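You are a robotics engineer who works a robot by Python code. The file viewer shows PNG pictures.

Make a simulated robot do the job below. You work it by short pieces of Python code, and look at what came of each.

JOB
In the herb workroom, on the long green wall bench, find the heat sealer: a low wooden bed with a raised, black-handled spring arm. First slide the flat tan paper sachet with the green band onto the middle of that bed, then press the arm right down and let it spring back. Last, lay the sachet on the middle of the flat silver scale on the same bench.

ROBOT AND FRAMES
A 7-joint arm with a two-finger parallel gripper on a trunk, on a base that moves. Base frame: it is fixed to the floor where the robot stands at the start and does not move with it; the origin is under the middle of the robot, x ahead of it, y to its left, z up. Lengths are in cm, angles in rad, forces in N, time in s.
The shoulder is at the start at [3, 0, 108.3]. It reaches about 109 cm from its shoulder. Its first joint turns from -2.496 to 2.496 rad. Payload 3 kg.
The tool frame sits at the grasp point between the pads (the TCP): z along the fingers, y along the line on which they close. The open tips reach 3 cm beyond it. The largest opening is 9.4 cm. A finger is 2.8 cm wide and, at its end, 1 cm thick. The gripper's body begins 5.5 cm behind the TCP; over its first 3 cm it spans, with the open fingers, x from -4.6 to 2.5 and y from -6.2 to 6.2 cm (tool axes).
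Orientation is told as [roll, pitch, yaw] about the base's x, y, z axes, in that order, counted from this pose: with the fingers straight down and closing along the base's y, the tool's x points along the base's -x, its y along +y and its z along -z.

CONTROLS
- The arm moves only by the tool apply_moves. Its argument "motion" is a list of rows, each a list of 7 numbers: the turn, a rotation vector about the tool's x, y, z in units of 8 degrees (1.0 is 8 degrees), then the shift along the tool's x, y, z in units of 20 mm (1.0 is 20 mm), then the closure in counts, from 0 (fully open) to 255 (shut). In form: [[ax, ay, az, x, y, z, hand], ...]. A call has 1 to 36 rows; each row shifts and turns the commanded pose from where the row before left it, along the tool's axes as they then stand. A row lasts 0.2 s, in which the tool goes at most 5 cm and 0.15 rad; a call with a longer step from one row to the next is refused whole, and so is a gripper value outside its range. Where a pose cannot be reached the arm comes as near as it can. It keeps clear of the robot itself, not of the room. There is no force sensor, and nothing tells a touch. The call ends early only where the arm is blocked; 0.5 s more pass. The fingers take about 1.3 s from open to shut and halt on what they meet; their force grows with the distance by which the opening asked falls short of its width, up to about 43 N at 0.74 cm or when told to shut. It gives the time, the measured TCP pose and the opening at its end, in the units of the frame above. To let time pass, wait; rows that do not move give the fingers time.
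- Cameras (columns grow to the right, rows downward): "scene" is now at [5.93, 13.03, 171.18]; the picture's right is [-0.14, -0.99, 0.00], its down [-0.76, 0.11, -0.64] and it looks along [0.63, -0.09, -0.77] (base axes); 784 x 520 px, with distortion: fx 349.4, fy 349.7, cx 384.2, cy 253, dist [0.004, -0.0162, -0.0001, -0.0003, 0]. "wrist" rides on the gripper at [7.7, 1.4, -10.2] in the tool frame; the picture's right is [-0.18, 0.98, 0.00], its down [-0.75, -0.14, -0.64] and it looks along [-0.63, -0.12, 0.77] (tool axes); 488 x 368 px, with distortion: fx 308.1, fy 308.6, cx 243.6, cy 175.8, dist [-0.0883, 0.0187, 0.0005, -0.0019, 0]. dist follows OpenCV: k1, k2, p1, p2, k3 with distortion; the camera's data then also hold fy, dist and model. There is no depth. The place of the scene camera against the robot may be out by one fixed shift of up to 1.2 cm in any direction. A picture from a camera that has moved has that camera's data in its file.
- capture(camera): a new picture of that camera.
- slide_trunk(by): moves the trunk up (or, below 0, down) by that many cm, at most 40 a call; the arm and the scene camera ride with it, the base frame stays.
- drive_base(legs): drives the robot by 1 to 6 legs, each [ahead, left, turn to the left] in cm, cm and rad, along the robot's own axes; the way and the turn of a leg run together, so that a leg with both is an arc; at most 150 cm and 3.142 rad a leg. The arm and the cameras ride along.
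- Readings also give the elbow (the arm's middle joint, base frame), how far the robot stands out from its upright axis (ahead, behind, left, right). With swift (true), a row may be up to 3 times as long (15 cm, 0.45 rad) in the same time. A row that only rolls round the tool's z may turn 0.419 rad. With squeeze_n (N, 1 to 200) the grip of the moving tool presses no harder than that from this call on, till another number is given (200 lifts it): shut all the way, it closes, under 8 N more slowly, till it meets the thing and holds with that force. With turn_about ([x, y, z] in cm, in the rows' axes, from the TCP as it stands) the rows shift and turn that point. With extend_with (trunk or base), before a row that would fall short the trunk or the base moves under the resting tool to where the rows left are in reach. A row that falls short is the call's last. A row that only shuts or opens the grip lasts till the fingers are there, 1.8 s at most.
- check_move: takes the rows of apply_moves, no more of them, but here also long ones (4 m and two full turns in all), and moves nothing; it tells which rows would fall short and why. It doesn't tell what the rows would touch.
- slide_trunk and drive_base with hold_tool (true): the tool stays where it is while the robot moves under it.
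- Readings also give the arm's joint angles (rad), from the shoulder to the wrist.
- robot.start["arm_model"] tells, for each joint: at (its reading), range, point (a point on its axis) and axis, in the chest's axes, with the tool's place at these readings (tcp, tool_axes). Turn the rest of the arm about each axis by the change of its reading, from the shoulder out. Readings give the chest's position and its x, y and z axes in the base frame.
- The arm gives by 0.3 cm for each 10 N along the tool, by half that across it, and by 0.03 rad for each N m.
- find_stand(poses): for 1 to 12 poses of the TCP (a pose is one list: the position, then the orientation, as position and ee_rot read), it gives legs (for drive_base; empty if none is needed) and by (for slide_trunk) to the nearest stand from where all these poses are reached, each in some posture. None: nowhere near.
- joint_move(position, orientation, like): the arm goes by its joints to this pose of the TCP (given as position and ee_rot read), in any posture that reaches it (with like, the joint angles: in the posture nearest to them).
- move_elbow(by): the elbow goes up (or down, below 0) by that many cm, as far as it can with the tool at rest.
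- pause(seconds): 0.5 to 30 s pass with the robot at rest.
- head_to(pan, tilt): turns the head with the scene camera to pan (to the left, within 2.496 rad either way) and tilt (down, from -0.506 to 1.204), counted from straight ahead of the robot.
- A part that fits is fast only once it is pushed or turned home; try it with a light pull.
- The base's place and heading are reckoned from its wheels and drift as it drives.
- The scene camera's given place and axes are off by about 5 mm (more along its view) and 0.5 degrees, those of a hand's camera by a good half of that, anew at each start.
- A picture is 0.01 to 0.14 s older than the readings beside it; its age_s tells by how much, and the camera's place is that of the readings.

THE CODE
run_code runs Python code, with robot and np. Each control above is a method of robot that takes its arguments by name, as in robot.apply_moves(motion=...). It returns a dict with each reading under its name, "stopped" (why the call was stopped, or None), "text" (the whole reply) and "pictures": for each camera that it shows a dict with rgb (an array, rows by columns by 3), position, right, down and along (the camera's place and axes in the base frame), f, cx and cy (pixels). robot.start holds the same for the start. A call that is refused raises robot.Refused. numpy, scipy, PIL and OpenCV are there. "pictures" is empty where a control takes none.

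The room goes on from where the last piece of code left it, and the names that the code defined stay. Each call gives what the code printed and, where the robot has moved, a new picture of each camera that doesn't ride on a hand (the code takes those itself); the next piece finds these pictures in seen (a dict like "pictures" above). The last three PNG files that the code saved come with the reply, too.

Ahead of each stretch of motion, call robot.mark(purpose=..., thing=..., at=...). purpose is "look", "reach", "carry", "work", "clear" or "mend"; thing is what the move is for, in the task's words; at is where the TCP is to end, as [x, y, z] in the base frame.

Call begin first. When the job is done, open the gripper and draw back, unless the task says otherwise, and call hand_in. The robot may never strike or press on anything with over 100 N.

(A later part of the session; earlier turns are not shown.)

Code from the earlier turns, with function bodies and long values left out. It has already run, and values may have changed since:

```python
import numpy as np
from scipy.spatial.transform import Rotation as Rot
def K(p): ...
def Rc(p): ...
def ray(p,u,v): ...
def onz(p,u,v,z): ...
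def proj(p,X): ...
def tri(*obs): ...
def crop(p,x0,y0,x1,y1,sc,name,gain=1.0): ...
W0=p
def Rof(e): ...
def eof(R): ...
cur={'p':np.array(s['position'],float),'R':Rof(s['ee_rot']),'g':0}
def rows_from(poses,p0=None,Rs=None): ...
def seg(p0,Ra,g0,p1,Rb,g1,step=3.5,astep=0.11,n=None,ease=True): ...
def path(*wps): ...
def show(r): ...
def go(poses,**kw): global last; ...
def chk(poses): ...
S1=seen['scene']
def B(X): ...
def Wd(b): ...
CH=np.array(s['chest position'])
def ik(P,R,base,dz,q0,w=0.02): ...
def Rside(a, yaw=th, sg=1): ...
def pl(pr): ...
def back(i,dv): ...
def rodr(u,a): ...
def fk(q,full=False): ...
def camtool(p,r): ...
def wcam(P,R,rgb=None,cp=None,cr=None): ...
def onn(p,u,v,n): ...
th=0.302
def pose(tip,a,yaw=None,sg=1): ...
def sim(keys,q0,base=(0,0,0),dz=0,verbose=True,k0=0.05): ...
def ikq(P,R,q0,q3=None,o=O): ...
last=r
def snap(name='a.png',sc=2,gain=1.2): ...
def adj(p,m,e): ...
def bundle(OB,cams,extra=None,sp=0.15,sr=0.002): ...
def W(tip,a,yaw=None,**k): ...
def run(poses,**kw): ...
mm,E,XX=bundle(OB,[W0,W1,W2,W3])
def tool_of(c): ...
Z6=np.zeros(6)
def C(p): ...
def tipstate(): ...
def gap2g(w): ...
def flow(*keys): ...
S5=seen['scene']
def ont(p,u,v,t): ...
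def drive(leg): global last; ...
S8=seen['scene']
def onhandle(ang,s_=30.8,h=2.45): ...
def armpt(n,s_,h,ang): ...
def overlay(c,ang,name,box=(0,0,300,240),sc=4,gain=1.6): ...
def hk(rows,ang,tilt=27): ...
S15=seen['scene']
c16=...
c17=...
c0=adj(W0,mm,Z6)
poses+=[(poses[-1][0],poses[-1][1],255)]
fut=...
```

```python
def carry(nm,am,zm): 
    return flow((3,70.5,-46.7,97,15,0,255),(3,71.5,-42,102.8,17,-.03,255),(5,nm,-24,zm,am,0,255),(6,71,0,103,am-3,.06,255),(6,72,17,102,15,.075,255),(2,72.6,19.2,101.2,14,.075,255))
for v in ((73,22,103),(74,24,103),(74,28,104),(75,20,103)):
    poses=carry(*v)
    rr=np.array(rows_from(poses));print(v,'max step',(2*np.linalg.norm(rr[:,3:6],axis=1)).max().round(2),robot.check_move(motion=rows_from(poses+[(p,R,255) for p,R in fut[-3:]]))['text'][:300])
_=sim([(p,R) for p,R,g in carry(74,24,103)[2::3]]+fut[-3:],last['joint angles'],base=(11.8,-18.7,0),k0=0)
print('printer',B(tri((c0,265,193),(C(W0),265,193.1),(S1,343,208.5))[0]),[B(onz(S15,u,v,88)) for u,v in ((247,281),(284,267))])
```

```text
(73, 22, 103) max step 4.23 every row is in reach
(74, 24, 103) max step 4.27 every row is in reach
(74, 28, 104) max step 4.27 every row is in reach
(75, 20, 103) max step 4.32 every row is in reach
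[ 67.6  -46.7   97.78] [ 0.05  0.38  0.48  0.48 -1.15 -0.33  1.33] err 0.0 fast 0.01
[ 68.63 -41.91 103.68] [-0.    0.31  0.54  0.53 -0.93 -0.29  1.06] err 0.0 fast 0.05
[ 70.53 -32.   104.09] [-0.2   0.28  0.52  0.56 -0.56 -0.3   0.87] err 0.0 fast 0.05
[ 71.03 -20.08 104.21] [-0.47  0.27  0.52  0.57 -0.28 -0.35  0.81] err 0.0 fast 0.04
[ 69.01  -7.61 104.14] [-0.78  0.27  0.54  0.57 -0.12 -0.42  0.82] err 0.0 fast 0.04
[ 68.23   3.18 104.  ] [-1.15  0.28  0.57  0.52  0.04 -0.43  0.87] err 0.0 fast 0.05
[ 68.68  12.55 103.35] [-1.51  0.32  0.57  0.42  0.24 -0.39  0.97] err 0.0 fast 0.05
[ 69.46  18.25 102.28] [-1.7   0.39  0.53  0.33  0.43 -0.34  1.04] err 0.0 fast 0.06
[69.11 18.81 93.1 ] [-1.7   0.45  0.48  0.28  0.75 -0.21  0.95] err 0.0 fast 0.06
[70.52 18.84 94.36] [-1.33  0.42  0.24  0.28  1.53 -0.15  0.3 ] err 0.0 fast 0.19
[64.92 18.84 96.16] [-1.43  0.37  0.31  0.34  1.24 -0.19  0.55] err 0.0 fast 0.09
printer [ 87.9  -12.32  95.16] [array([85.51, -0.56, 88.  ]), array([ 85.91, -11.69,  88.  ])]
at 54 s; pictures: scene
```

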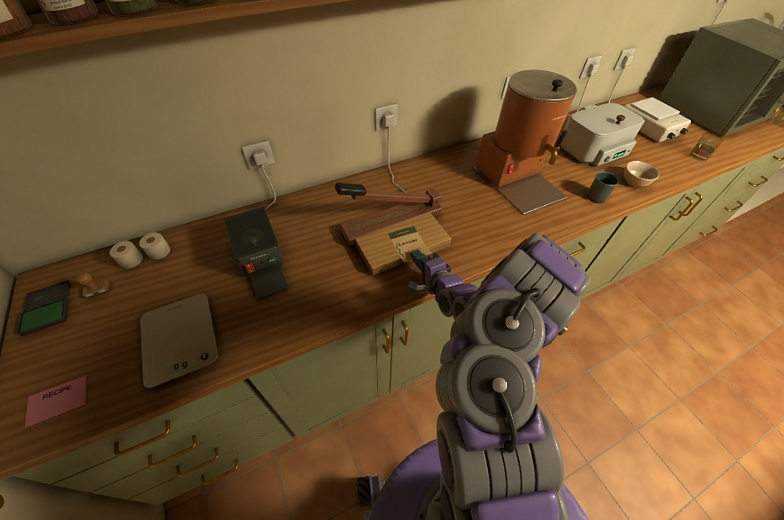

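```python
print('knob',*tri((S5,138,413),(S8,2,502)))
for q in ([-1.7,0.39,0.53,0.33,0.43,-0.34,1.04],[-1.7,0.45,0.48,0.28,0.75,-0.21,0.95],[-2.0,0.45,0.62,0.28,0.4,-0.21,0.95]):
    P,R,pts,J=fk(np.array(q),True);pts=pts+[12.2,-18.6,CH[2]];print(pts[[3,5,7,9,11,13]].round(0).tolist())
```

```text
knob [ 29.75  54.05 105.39] [0.08, 0.08]
[[14.0, -11.0, 128.0], [16.0, 1.0, 133.0], [26.0, 9.0, 133.0], [33.0, 18.0, 126.0], [35.0, 24.0, 115.0], [43.0, 31.0, 107.0]]
[[14.0, -11.0, 127.0], [15.0, 2.0, 130.0], [25.0, 12.0, 130.0], [33.0, 20.0, 123.0], [36.0, 27.0, 112.0], [44.0, 32.0, 103.0]]
[[11.0, -11.0, 127.0], [10.0, 1.0, 130.0], [20.0, 11.0, 129.0], [26.0, 20.0, 121.0], [29.0, 26.0, 110.0], [36.0, 33.0, 101.0]]
at 54 s; pictures: none, as the robot has not moved
```

```python
robot.mark(purpose='carry',thing='tan paper sachet (to the middle of the silver scale)',at=list(map(float,pose([71.7,19.2,91.6],30,th+.075)[0])))
poses=carry(73.5,23,103.3)
go(poses)
W19=snap();c19=C(W19);P,R=tool_of(c19);print('tip',B(P+3*R[:,2]),tipstate())
```

```text
{'stopped': "stopped in row 24: the arm was blocked (arm near the robot's body); the commanded pose is now the measured one", 'clock': 60.1, 'position': [60.88, 34.57, 103.35], 'ee_rot': [1.294, 0.003, -1.194], 'finger_gap': 0.19, 'joint angles': [-1.391, 0.36, 0.347, 0.422, 0.475, -0.391, 1.164], 'elbow': [36.41, 16.52, 130.03], 'robot x, y, heading': [11.88, -19.01, -0.006], 'trunk travel left (down, up)': [-18.5, 20.5]}
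err [-0.02 -4.28  1.42] [-0.009, 0.031, -0.0]
cam-implied tcp - cmd (bench axes) [-0.85 -4.02  1.34] read - cmd [-1.29 -4.08  1.42] rot [-0.0124, 0.0317, 0.0007]
tip [ 71.72  15.18 102.45] [ 72.6   19.2  101.2   14.     0.07 255.  ]
at 60 s; pictures: scene, a.png
```

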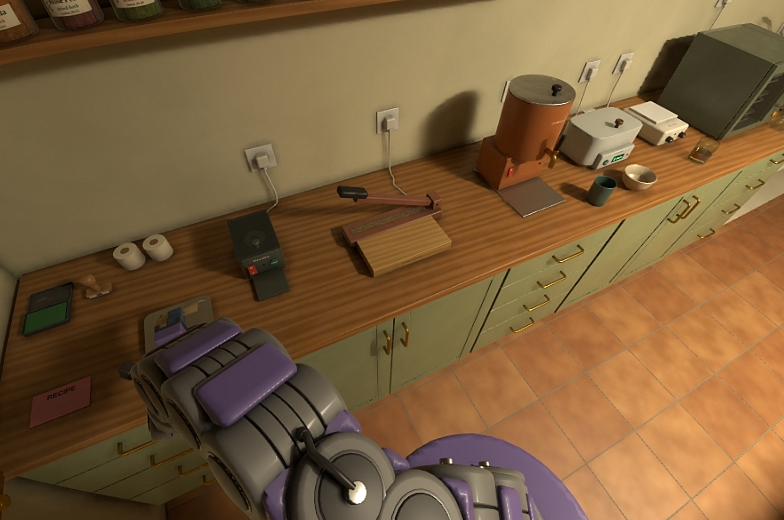

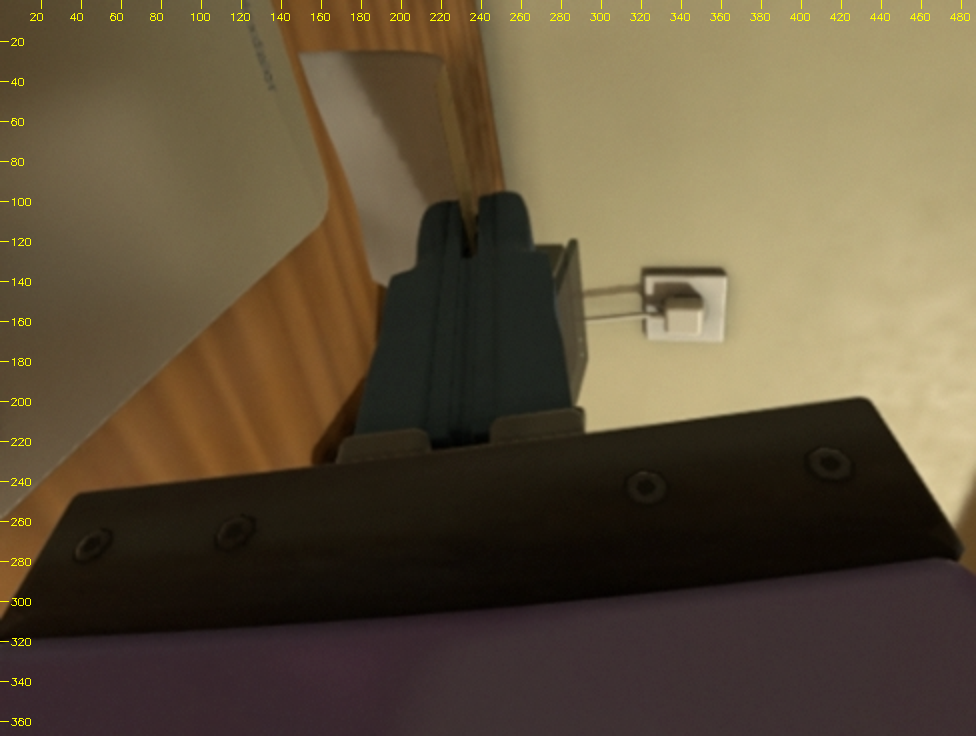

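```python
P,R=tool_of(c19)
cur['p']=(P+np.array(last['position']))/2;cur['R']=Rot.from_matrix([R,Rof(last['ee_rot'])]).mean().as_matrix()
print(tipstate())
robot.mark(purpose='carry',thing='tan paper sachet (to the middle of the silver scale)',at=list(map(float,pose([71.7,19.2,91.6],30,th+.075)[0])))
r=robot.drive_base(legs=[[-4.0,19.0,0.0]],hold_tool=True);last=r;show(r)
W20=snap();c20=C(W20);P,R=tool_of(c20);print('tip',B(P+3*R[:,2]),tipstate())
```

```text
[ 71.5   15.15 102.49  15.91   0.08 255.  ]
{'stopped': None, 'clock': 65.1, 'position': [60.94, 34.35, 103.27], 'ee_rot': [1.292, 0.001, -1.191], 'finger_gap': 0.19, 'joint angles': [-0.805, 0.311, 0.279, 0.592, 0.052, -0.511, 1.251], 'elbow': [42.5, 19.15, 131.83], 'robot x, y, heading': [8.02, -0.52, 0.002], 'trunk travel left (down, up)': [-18.9, 20.1]}
cam-implied tcp - cmd (bench axes) [ 0.03 -0.28 -0.12] read - cmd [-0.23 -0.26 -0.04] rot [-0.0003, 0.0017, 0.0022]
tip [ 71.53  14.87 102.36] [ 71.5   15.15 102.49  15.91   0.08 255.  ]
at 65 s; pictures: scene, a.png
```

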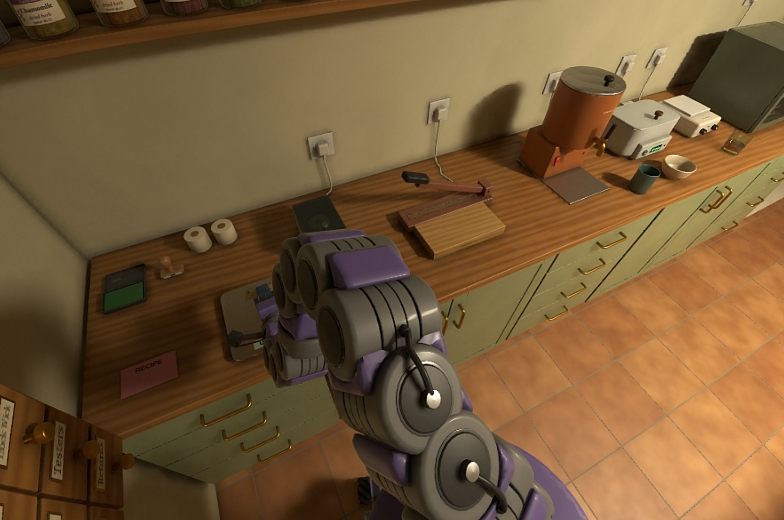

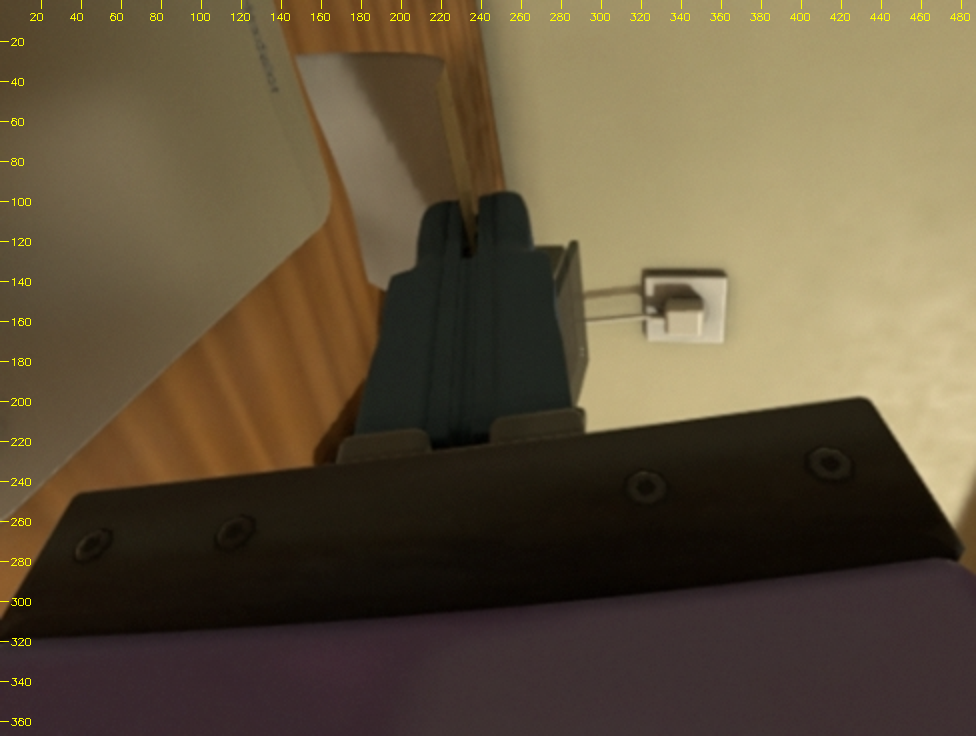

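```python
S20=seen['scene']
crop(W20,0,0,260,270,4,'a.png',1.6)
for z in (89.5,90,90.5):
    print(z,[B(onz(c20,u,v,z)) for u,v in ((0,260),(80,189),(155,118.5),(137,0),(160,75),(137,45))])
print('left edge of sachet',[ont(c20,u,v,19.2) for u,v in ((219.5,40),(221,31),(200,27),(148,27))],'far right',ont(c20,184,141,10.3))
print('scene',[B(onz(S20,u,v,90)) for u,v in ((223,320),(233,362),(221,295))], 'bed',[B(onz(S20,u,v,91.55)) for u,v in ((433.7,250.7),(504.5,224))])
```

```text
89.5 [array([64.34, 10.57, 89.5 ]), array([71.04, 10.29, 89.5 ]), array([81.92, 10.32, 89.5 ]), array([85.  , 20.42, 89.5 ]), array([84.96, 13.57, 89.5 ]), array([82.94, 17.04, 89.5 ])]
90 [array([64.18, 10.88, 90.  ]), array([70.7, 10.6, 90. ]), array([81.28, 10.63, 90.  ]), array([84.27, 20.45, 90.  ]), array([84.23, 13.79, 90.  ]), array([82.26, 17.16, 90.  ])]
90.5 [array([64.03, 11.18, 90.5 ]), array([70.35, 10.91, 90.5 ]), array([80.63, 10.94, 90.5 ]), array([83.54, 20.48, 90.5 ]), array([83.5 , 14.01, 90.5 ]), array([81.59, 17.29, 90.5 ])]
left edge of sachet [array([ 70.03,  19.2 , 102.74]), array([ 71.8 ,  19.2 , 102.15]), array([ 73.57,  19.2 , 100.38]), array([76.38, 19.2 , 95.58])] far right [77.66 10.3  94.79]
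scene [array([75.86, 26.95, 90.  ]), array([63.03, 26.61, 90.  ]), array([84.12, 26.19, 90.  ])] bed [array([ 71.77, -34.81,  91.55]), array([ 71.76, -61.25,  91.55])]
at 65 s; pictures: a.png
```

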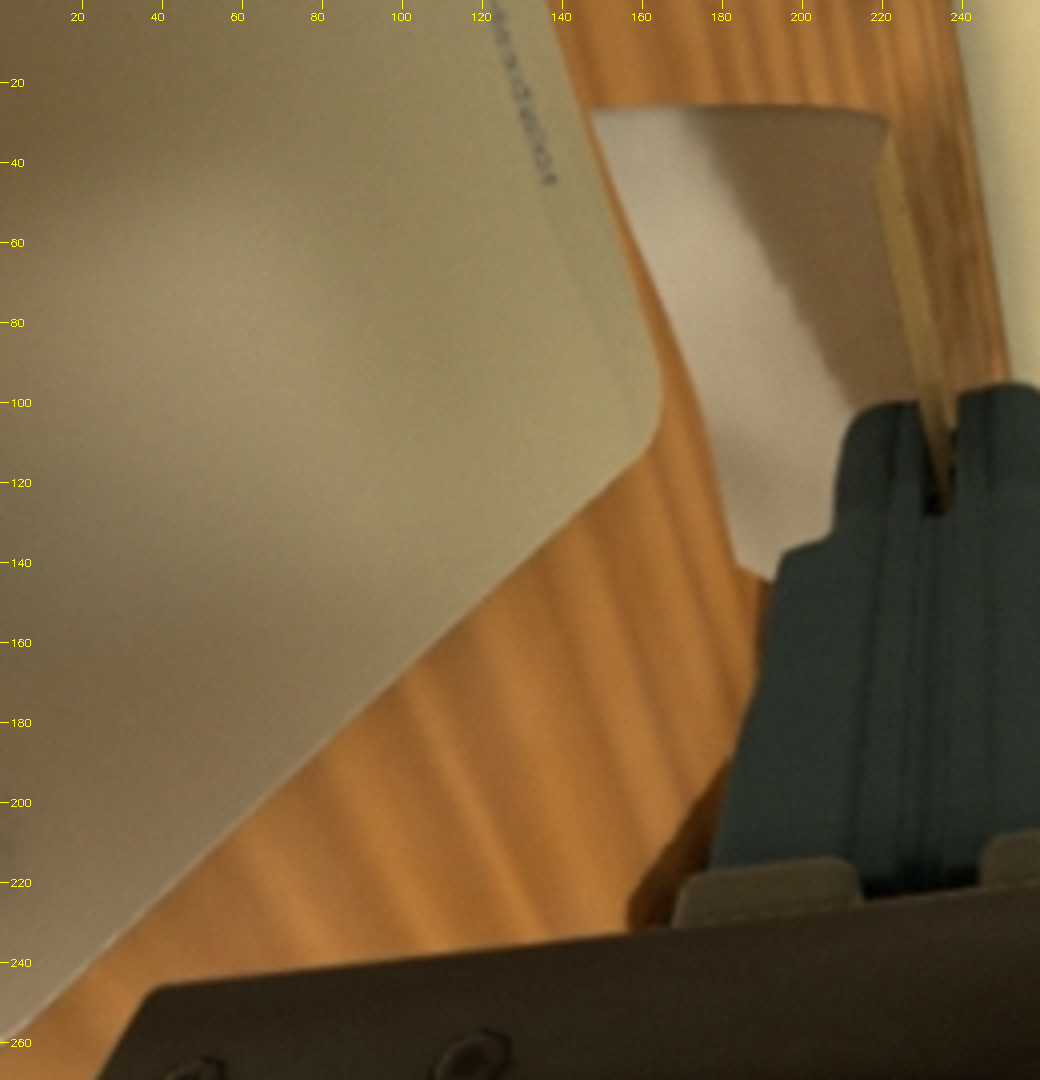

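```python
poses=flow((4,75.0,19.6,98.6,15,.1,255),(3,72.5,19.7,94.8,21,.1,255),(4,71.4,19.7,91.5,30,.1,255))
_=sim([(p,R) for p,R,g in poses[3::3]]+[pose([72.3,19.7,92],46,th+.1),pose([67,19.2,92.6],46,th+.1)],last['joint angles'],base=(7.95,-.2,0),dz=1.4,k0=0)
if run(poses):
    W21=snap();c21=C(W21);P,R=tool_of(c21);print('tip',B(P+3*R[:,2]),tipstate())
```

```text
[72.12 19.31 99.38] [-0.98  0.37  0.32  0.51  0.07 -0.47  1.3 ] err 0.0 fast 0.04
[69.71 19.42 95.88] [-1.    0.38  0.33  0.52  0.09 -0.45  1.3 ] err 0.0 fast 0.01
[68.88 19.44 93.28] [-1.02  0.37  0.34  0.51  0.14 -0.39  1.27] err 0.0 fast 0.02
[70.23 19.49 94.16] [-0.97  0.34  0.29  0.46  0.44 -0.21  1.06] err 0.0 fast 0.08
[64.93 18.99 94.76] [-0.96  0.31  0.31  0.52  0.39 -0.27  1.08] err 0.0 fast 0.02
{'stopped': None, 'clock': 68.4, 'position': [59.98, 38.62, 92.82], 'ee_rot': [1.046, 0.0, -1.17], 'finger_gap': 0.19, 'joint angles': [-1.002, 0.372, 0.342, 0.508, 0.126, -0.387, 1.262], 'elbow': [42.09, 24.21, 126.92], 'robot x, y, heading': [8.01, -0.48, 0.002], 'trunk travel left (down, up)': [-18.1, 20.9]}
err [ 0.06 -0.41 -0.18] [-0.0, 0.001, -0.001]
cam-implied tcp - cmd (bench axes) [ 0.06 -0.36 -0.16] read - cmd [-0.06 -0.41 -0.18] rot [-0.0018, -0.0005, -0.0014]
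tip [71.46 19.33 91.34] [ 71.4  19.7  91.5  30.    0.1 255. ]
at 68 s; pictures: scene, a.png
```

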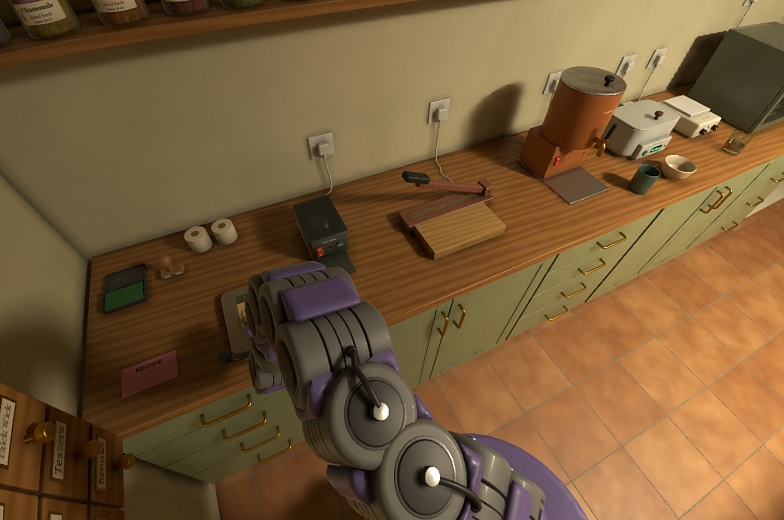

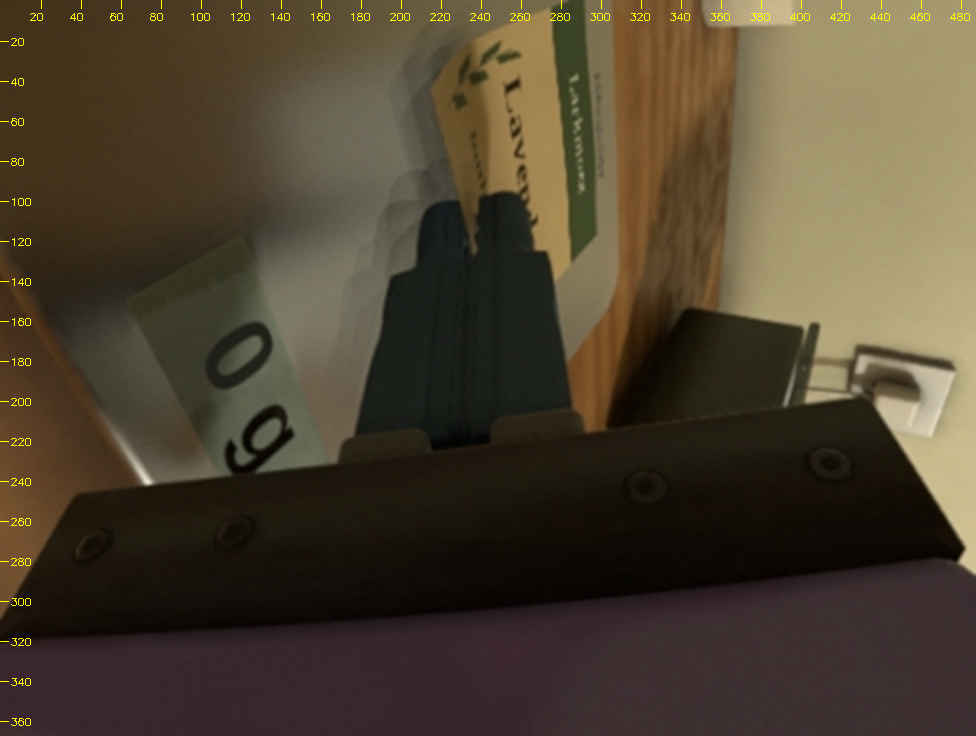

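```python
crop(W21,190,0,330,190,6,'a.png',1.5)
for z in (89.6,89.9):
    print(z,'sachet FR, bandR, bandL',[B(onz(c21,u,v,z+.1)) for u,v in ((298,117),(285,130),(275,3))])
    print('  plate far, right, front',[B(onz(c21,u,v,z)) for u,v in ((306,10),(309,100),(297,165),(284,180),(50,205),(73,240))],'display',[B(onz(c21,u,v,z)) for u,v in ((121,116),(63,150))])
print('NL',ont(c21,215,43,23.7))
```

```text
89.6 sachet FR, bandR, bandL [array([82.34, 14.56, 89.7 ]), array([79.68, 14.66, 89.7 ]), array([79.56, 23.69, 89.7 ])]
  plate far, right, front [array([85.1 , 22.43, 89.6 ]), array([85.24, 14.91, 89.6 ]), array([81.93,  9.93, 89.6 ]), array([79.08, 10.19, 89.6 ]), array([62.79, 20.52, 89.6 ]), array([62.81, 18.9 , 89.6 ])] display [array([66.43, 21.9 , 89.6 ]), array([63.98, 21.86, 89.6 ])]
89.9 sachet FR, bandR, bandL [array([81.64, 14.92, 90.  ]), array([79.07, 15.01, 90.  ]), array([78.94, 23.76, 90.  ])]
  plate far, right, front [array([84.33, 22.54, 89.9 ]), array([84.45, 15.25, 89.9 ]), array([81.25, 10.42, 89.9 ]), array([78.49, 10.68, 89.9 ]), array([62.71, 20.68, 89.9 ]), array([62.73, 19.12, 89.9 ])] display [array([66.24, 22.02, 89.9 ]), array([63.86, 21.99, 89.9 ])]
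NL [69.28 23.7  92.28]
at 68 s; pictures: a.png
```

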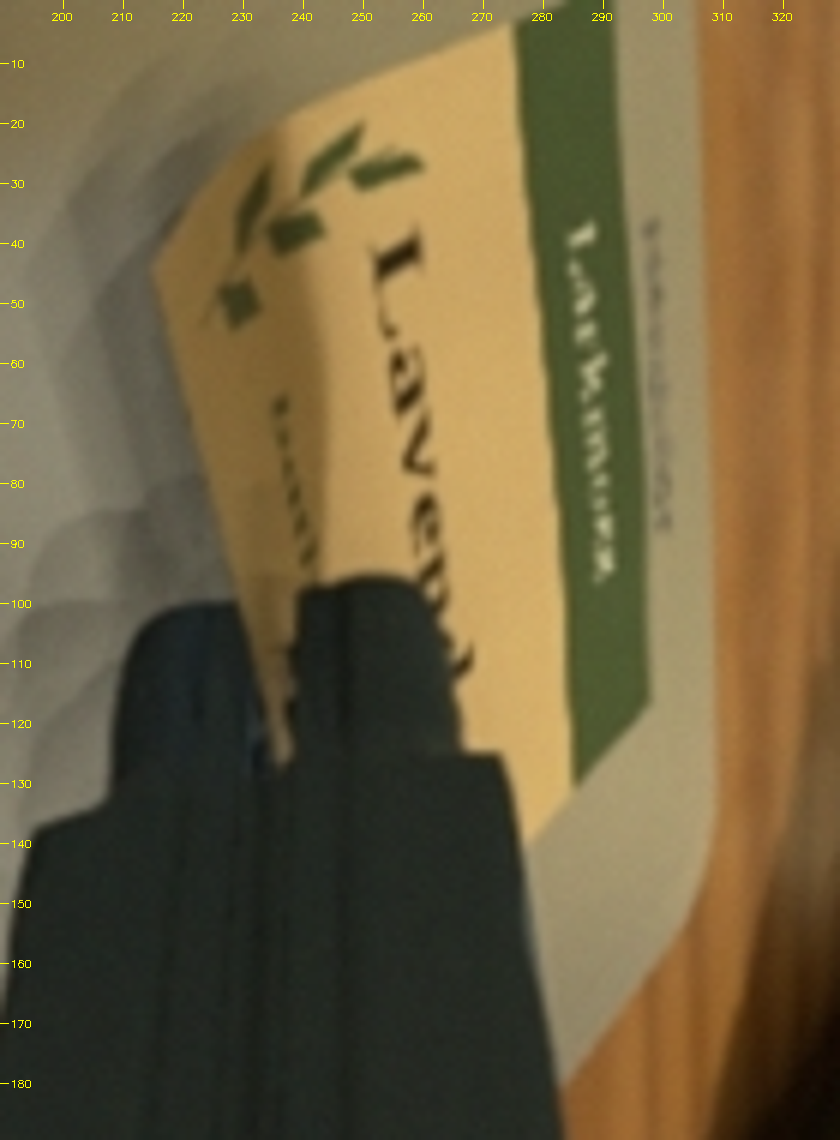

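```python
robot.mark(purpose='clear',thing='tan paper sachet (let go on the scale)',at=list(map(float,pose([66.5,19.1,93.2],45,th+.1)[0])))
poses=flow((1,71.5,19.65,91.65,32,.1,255),(3,72.3,19.6,92.05,45,.1,gap2g(2.4)),(1,72.3,19.6,92.05,45,.1,gap2g(2.4)))
pe,Re=poses[-1][:2]
poses+=seg(pe,Re,gap2g(2.4),pose([66.8,19.1,92.8],45,th+.1)[0],Re,gap2g(2.4),n=2)
if run(poses):
    W22=snap();c22=C(W22);P,R=tool_of(c22);print('tip',B(P+3*R[:,2]),tipstate())
```

```text
{'stopped': None, 'clock': 70.3, 'position': [56.37, 36.76, 95.1], 'ee_rot': [0.788, 0.002, -1.165], 'finger_gap': 2.42, 'joint angles': [-0.939, 0.305, 0.321, 0.531, 0.344, -0.286, 1.073], 'elbow': [41.59, 22.0, 133.38], 'robot x, y, heading': [8.01, -0.49, 0.002], 'trunk travel left (down, up)': [-18.9, 20.1]}
err [ 0.23 -0.51  0.18] [0.003, -0.002, 0.004]
cam-implied tcp - cmd (bench axes) [ 0.09 -0.46  0.06] read - cmd [ 0.06 -0.56  0.18] rot [0.0019, 0.0006, 0.0038]
tip [66.89 18.65 92.86] [ 66.8   19.1   92.8   45.     0.1  189.75]
at 70 s; pictures: scene, a.png
```

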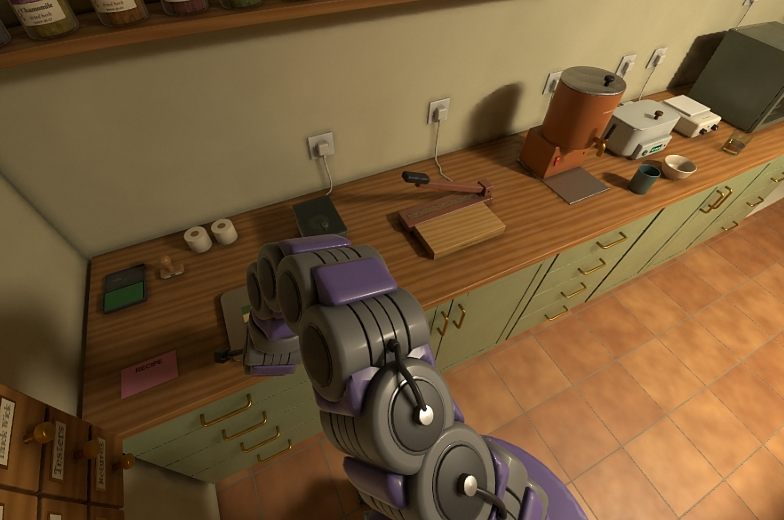

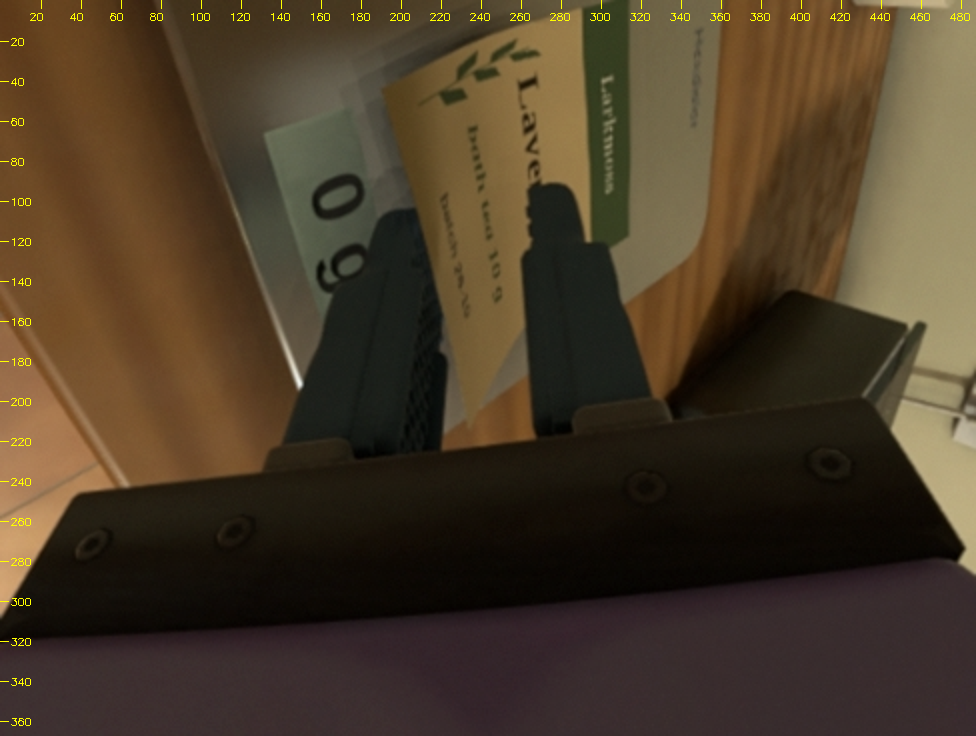

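```python
crop(W22,170,0,370,230,5,'a.png',1.6)
print('FR, bandL',[B(onz(c22,u,v,89.9)) for u,v in ((313.5,117),(290,3))],'plate far',B(onz(c22,358,50,89.8)))
print('NL',ont(c22,190,43,23.3),'NR',ont(c22,233.5,215,14.4))
P,R=tool_of(c22);print('lower inner tip',B(P+3*R[:,2]-1.33*R[:,1]))
```

```text
FR, bandL [array([77.37, 14.07, 89.9 ]), array([74.75, 22.92, 89.9 ])] plate far [84.33 17.81 89.8 ]
NL [63.89 23.3  94.33] NR [64.99 14.4  93.55]
lower inner tip [65.96 18.55 91.92]
at 70 s; pictures: a.png
```

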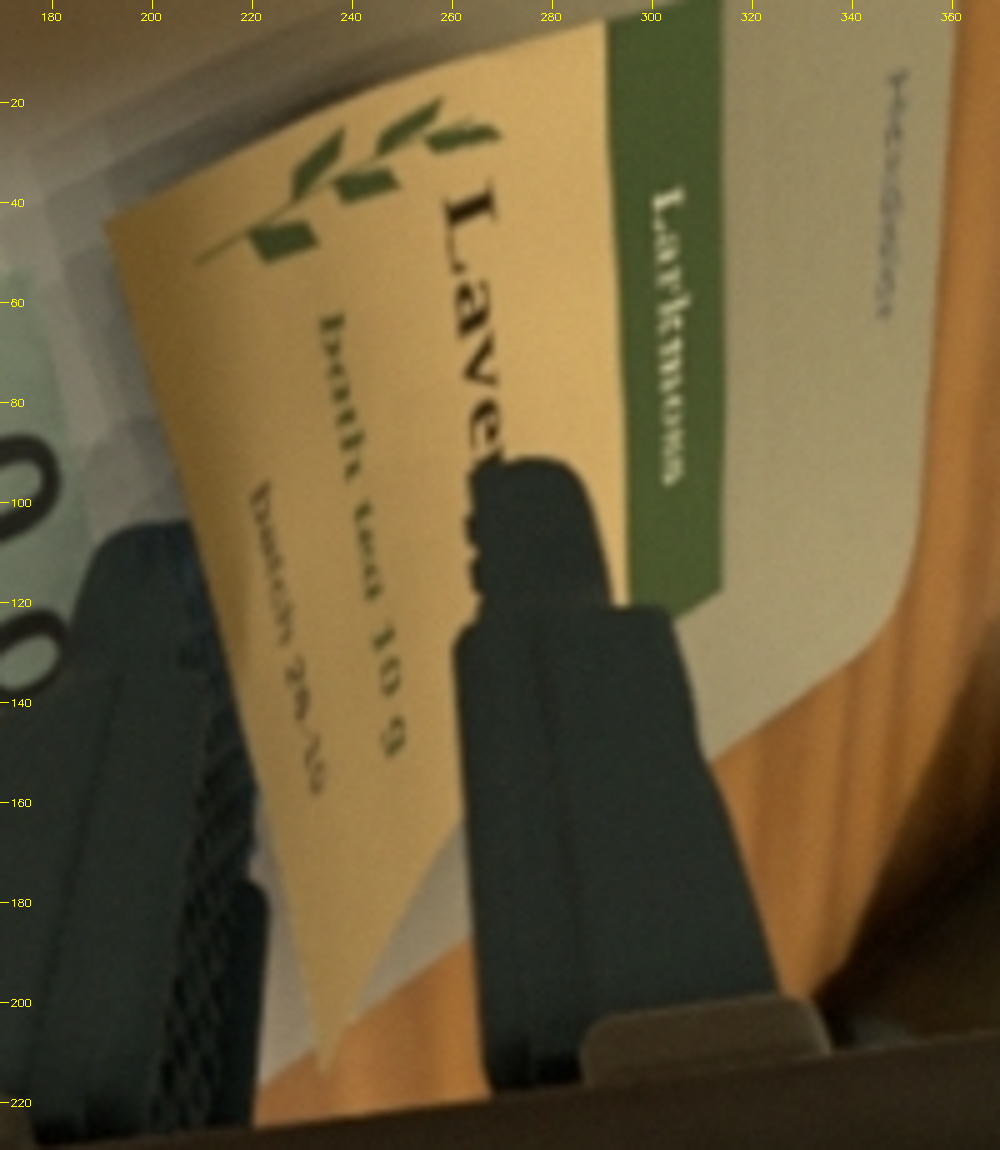

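```python
robot.mark(purpose='mend',thing='tan paper sachet (back to the middle of the scale)',at=list(map(float,pose([69.05,19.6,91.3],72,th+.08)[0])))
poses=flow((3,68.3,19.45,92.0,57,.09,gap2g(2.4)),(4,69.05,19.6,91.3,72,.08,gap2g(2.4)))
_=sim([(p,R) for p,R,g in poses[2::2]]+[pose([65,19.2,93],72,th+.08)],last['joint angles'],base=(7.95,-.2,0),dz=1.4,k0=0)
if run(poses):
    W23=snap();c23=C(W23);P,R=tool_of(c23);print('tip',B(P+3*R[:,2]),tipstate())
```

```text
[66.67 19.3  94.52] [-0.89  0.32  0.16  0.46  0.79 -0.13  0.91] err 0.0 fast 0.12
[67.62 19.45 94.29] [-0.83  0.33  0.11  0.42  1.7  -0.07  0.07] err 0.8 fast 0.40
[68.13 19.53 94.15] [-1.09  0.34  0.37  0.35  2.19 -0.15 -0.73] err 0.7 fast 0.40
[64.08 19.13 95.85] [-0.96  0.3   0.26  0.42  1.97 -0.12 -0.38] err 0.0 fast 0.13
{'stopped': None, 'clock': 72.9, 'position': [59.2, 38.58, 94.13], 'ee_rot': [0.319, 0.0, -1.185], 'finger_gap': 2.42, 'joint angles': [-1.075, 0.332, 0.367, 0.356, 2.147, -0.145, -0.698], 'elbow': [43.77, 24.88, 135.13], 'robot x, y, heading': [8.01, -0.49, 0.002], 'trunk travel left (down, up)': [-18.9, 20.1]}
err [-0.04 -0.32 -0.02] [0.002, -0.004, 0.004]
cam-implied tcp - cmd (bench axes) [ 0.   -0.18 -0.04] read - cmd [-0.13 -0.3  -0.02] rot [0.0045, -0.0014, 0.0028]
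tip [69.06 19.43 91.26] [ 69.05  19.6   91.3   72.     0.08 189.75]
at 73 s; pictures: scene, a.png
```

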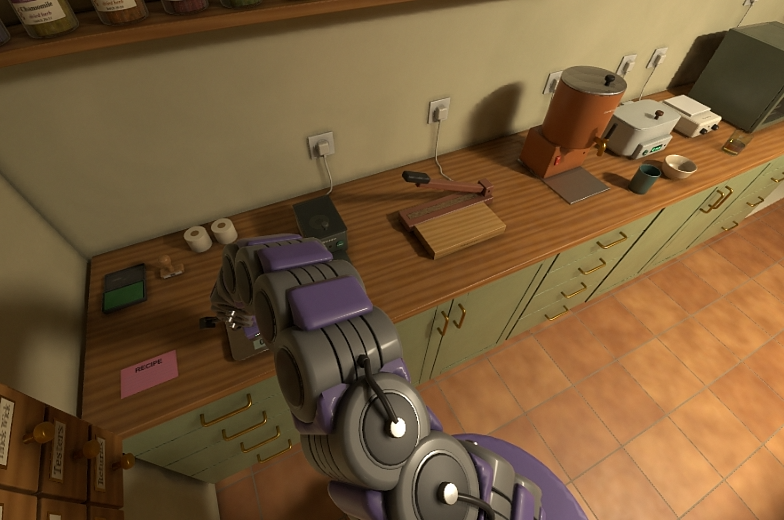

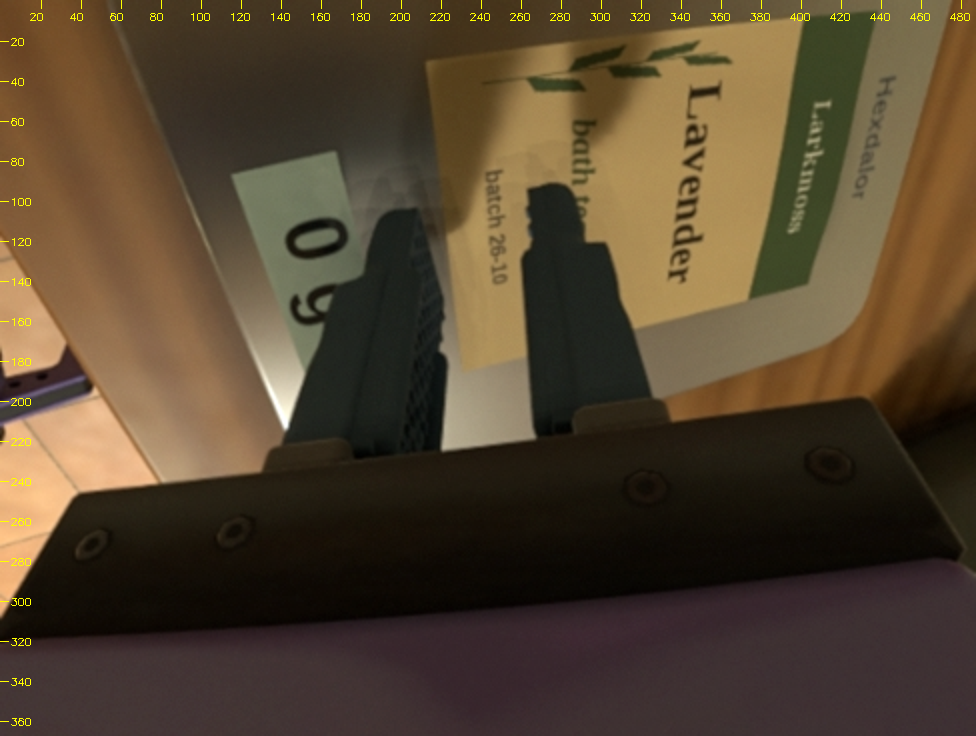

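```python
q=[B(onz(c23,u,v,89.9)) for u,v in ((212.5,30),(231.5,185),(403.5,141),(436.5,4.5))];print(q,'centre',np.mean(q,0))
print([round(float(np.linalg.norm(q[i]-q[(i+1)%4])),2) for i in range(4)])
print('plate front',[B(onz(c23,u,v,89.8)) for u,v in ((55,8),(100,120),(142,212))],'far',[B(onz(c23,u,v,89.8)) for u,v in ((469,20),(436,135))],'right',[B(onz(c23,u,v,89.8)) for u,v in ((330,197),(410,171))],'display',[B(onz(c23,u,v,89.8)) for u,v in ((115,86.5),(167.5,75))])
```

```text
[array([68.66, 23.67, 89.9 ]), array([68.33, 14.75, 89.9 ]), array([81.24, 14.19, 89.9 ]), array([81.45, 23.12, 89.9 ])] centre [74.92 18.93 89.9 ]
[8.93, 12.91, 8.93, 12.81]
plate front [array([62.69, 25.63, 89.8 ]), array([62.66, 20.74, 89.8 ]), array([62.78, 14.59, 89.8 ])] far [array([84.51, 21.92, 89.8 ]), array([84.52, 13.74, 89.8 ])] right [array([75.49, 10.9 , 89.8 ]), array([82.82, 10.86, 89.8 ])] display [array([63.84, 22.11, 89.8 ]), array([66.25, 22.09, 89.8 ])]
at 73 s; pictures: none, as the robot has not moved
```

```python
poses=flow((2,68.6,19.5,94,72,.08,gap2g(2.6)),(7,64,17.5,110,72,.08,0))
robot.mark(purpose='clear',thing='tan paper sachet on the scale',at=list(map(float,poses[-1][0])))
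_=sim([(p,R) for p,R,g in poses[2::3]],last['joint angles'],base=(7.95,-.2,0),dz=1.4,k0=0)
if run(poses):
    W24=snap();c24=C(W24)
```

```text
[67.2  19.26 98.93] [-1.07  0.3   0.36  0.37  2.13 -0.17 -0.69] err 0.0 fast 0.01
[ 64.66  18.16 107.75] [-1.02  0.22  0.35  0.4   2.11 -0.22 -0.66] err 0.0 fast 0.01
[ 63.08  17.43 112.85] [-1.03  0.17  0.35  0.41  2.12 -0.26 -0.68] err 0.0 fast 0.01
{'stopped': None, 'clock': 75.1, 'position': [54.86, 34.76, 112.8], 'ee_rot': [0.316, 0.0, -1.189], 'finger_gap': 9.4, 'joint angles': [-1.025, 0.162, 0.368, 0.417, 2.066, -0.264, -0.66], 'elbow': [39.31, 16.16, 149.07], 'robot x, y, heading': [8.01, -0.49, 0.002], 'trunk travel left (down, up)': [-17.9, 21.1]}
err [-0.18 -0.64 -0.05] [0.001, -0.002, -0.0]
cam-implied tcp - cmd (bench axes) [-0.23 -0.34 -0.15] read - cmd [-0.36 -0.56 -0.05] rot [0.0021, -0.0022, 0.0009]
at 75 s; pictures: scene, a.png
```

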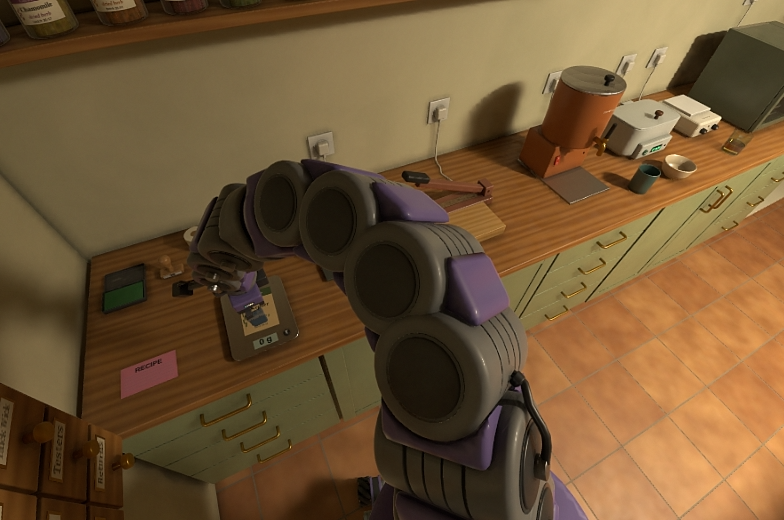

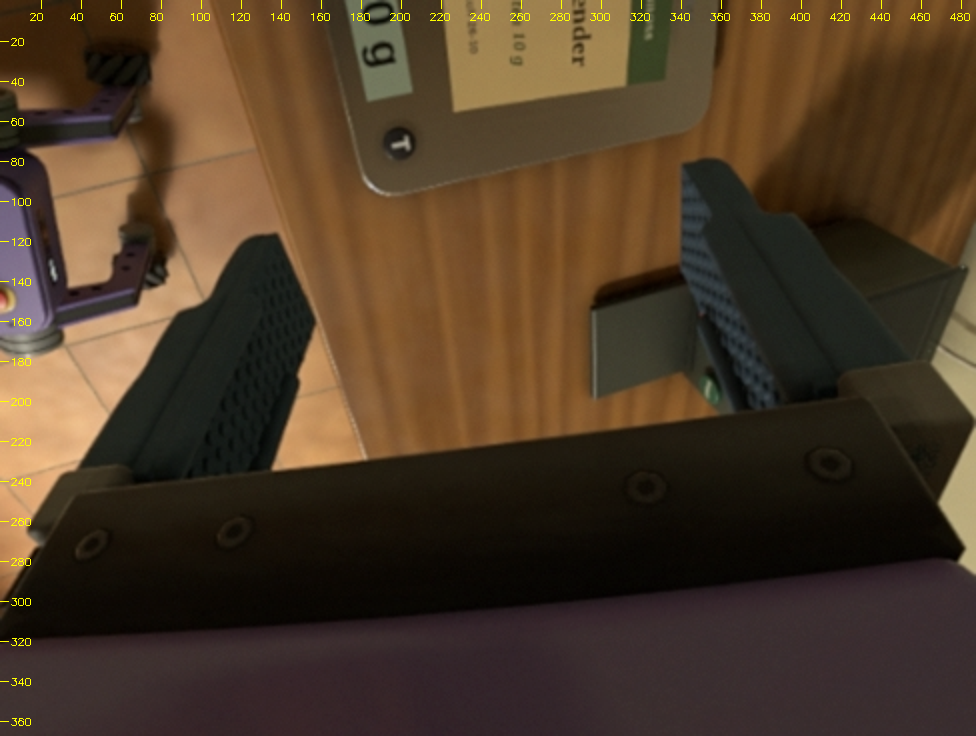

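```python
print([B(onz(c24,u,v,89.9)) for u,v in ((226.3,55),(333,38.3))],'plate',[B(onz(c24,u,v,89.8)) for u,v in ((171,45),(357.5,20),(270,80.5))])
S24=seen['scene'];crop(S24,200,250,320,380,8,'a.png',1.6)
print('handle now / at start',onn(S24,415,177.5,87.9),onn(S5,409,159.5,87.9))
```

```text
[array([68.17, 14.61, 89.9 ]), array([81.26, 14.14, 89.9 ])] plate [array([62.66, 16.73, 89.8 ]), array([84.55, 15.71, 89.8 ]), array([73.03, 10.62, 89.8 ])]
handle now / at start [ 87.9  -35.78 107.09] [ 87.9  -35.49 107.6 ]
at 75 s; pictures: a.png
```

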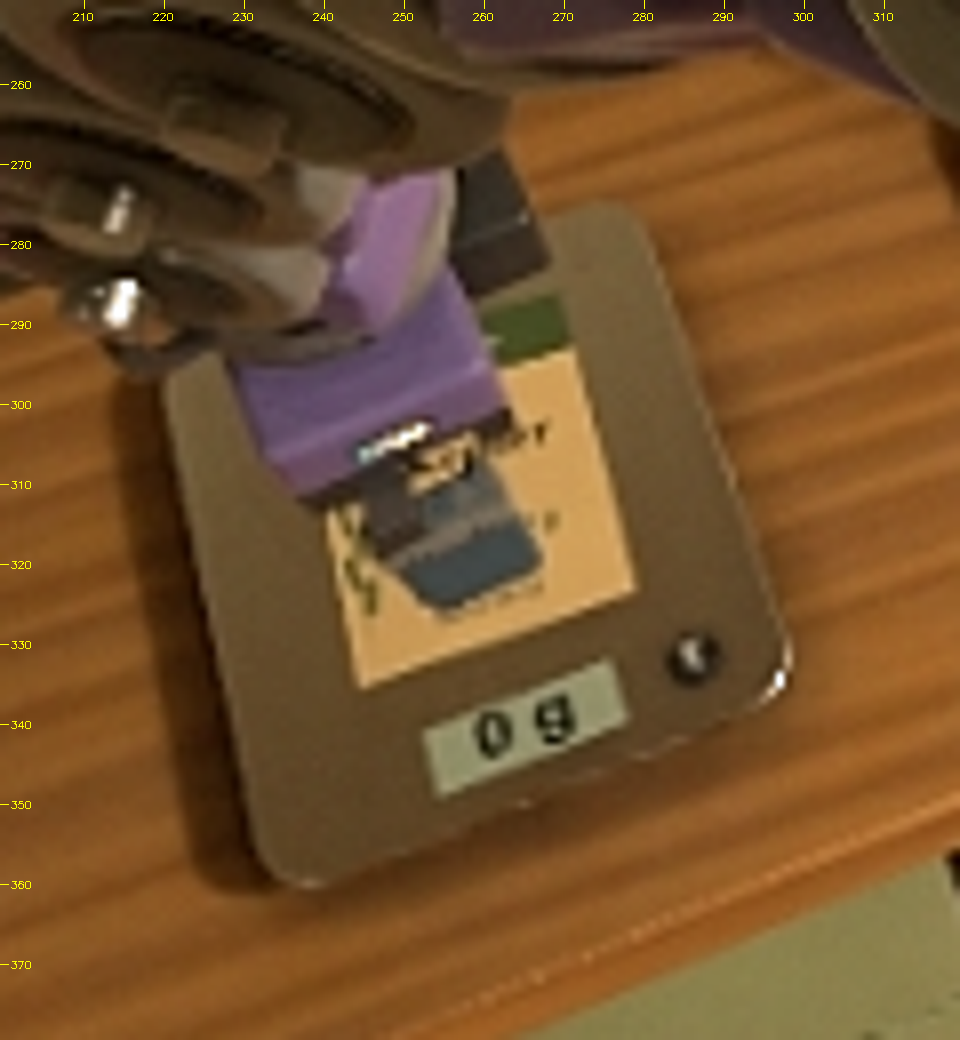

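Request:
hand_in()

```text
Handed in.
```

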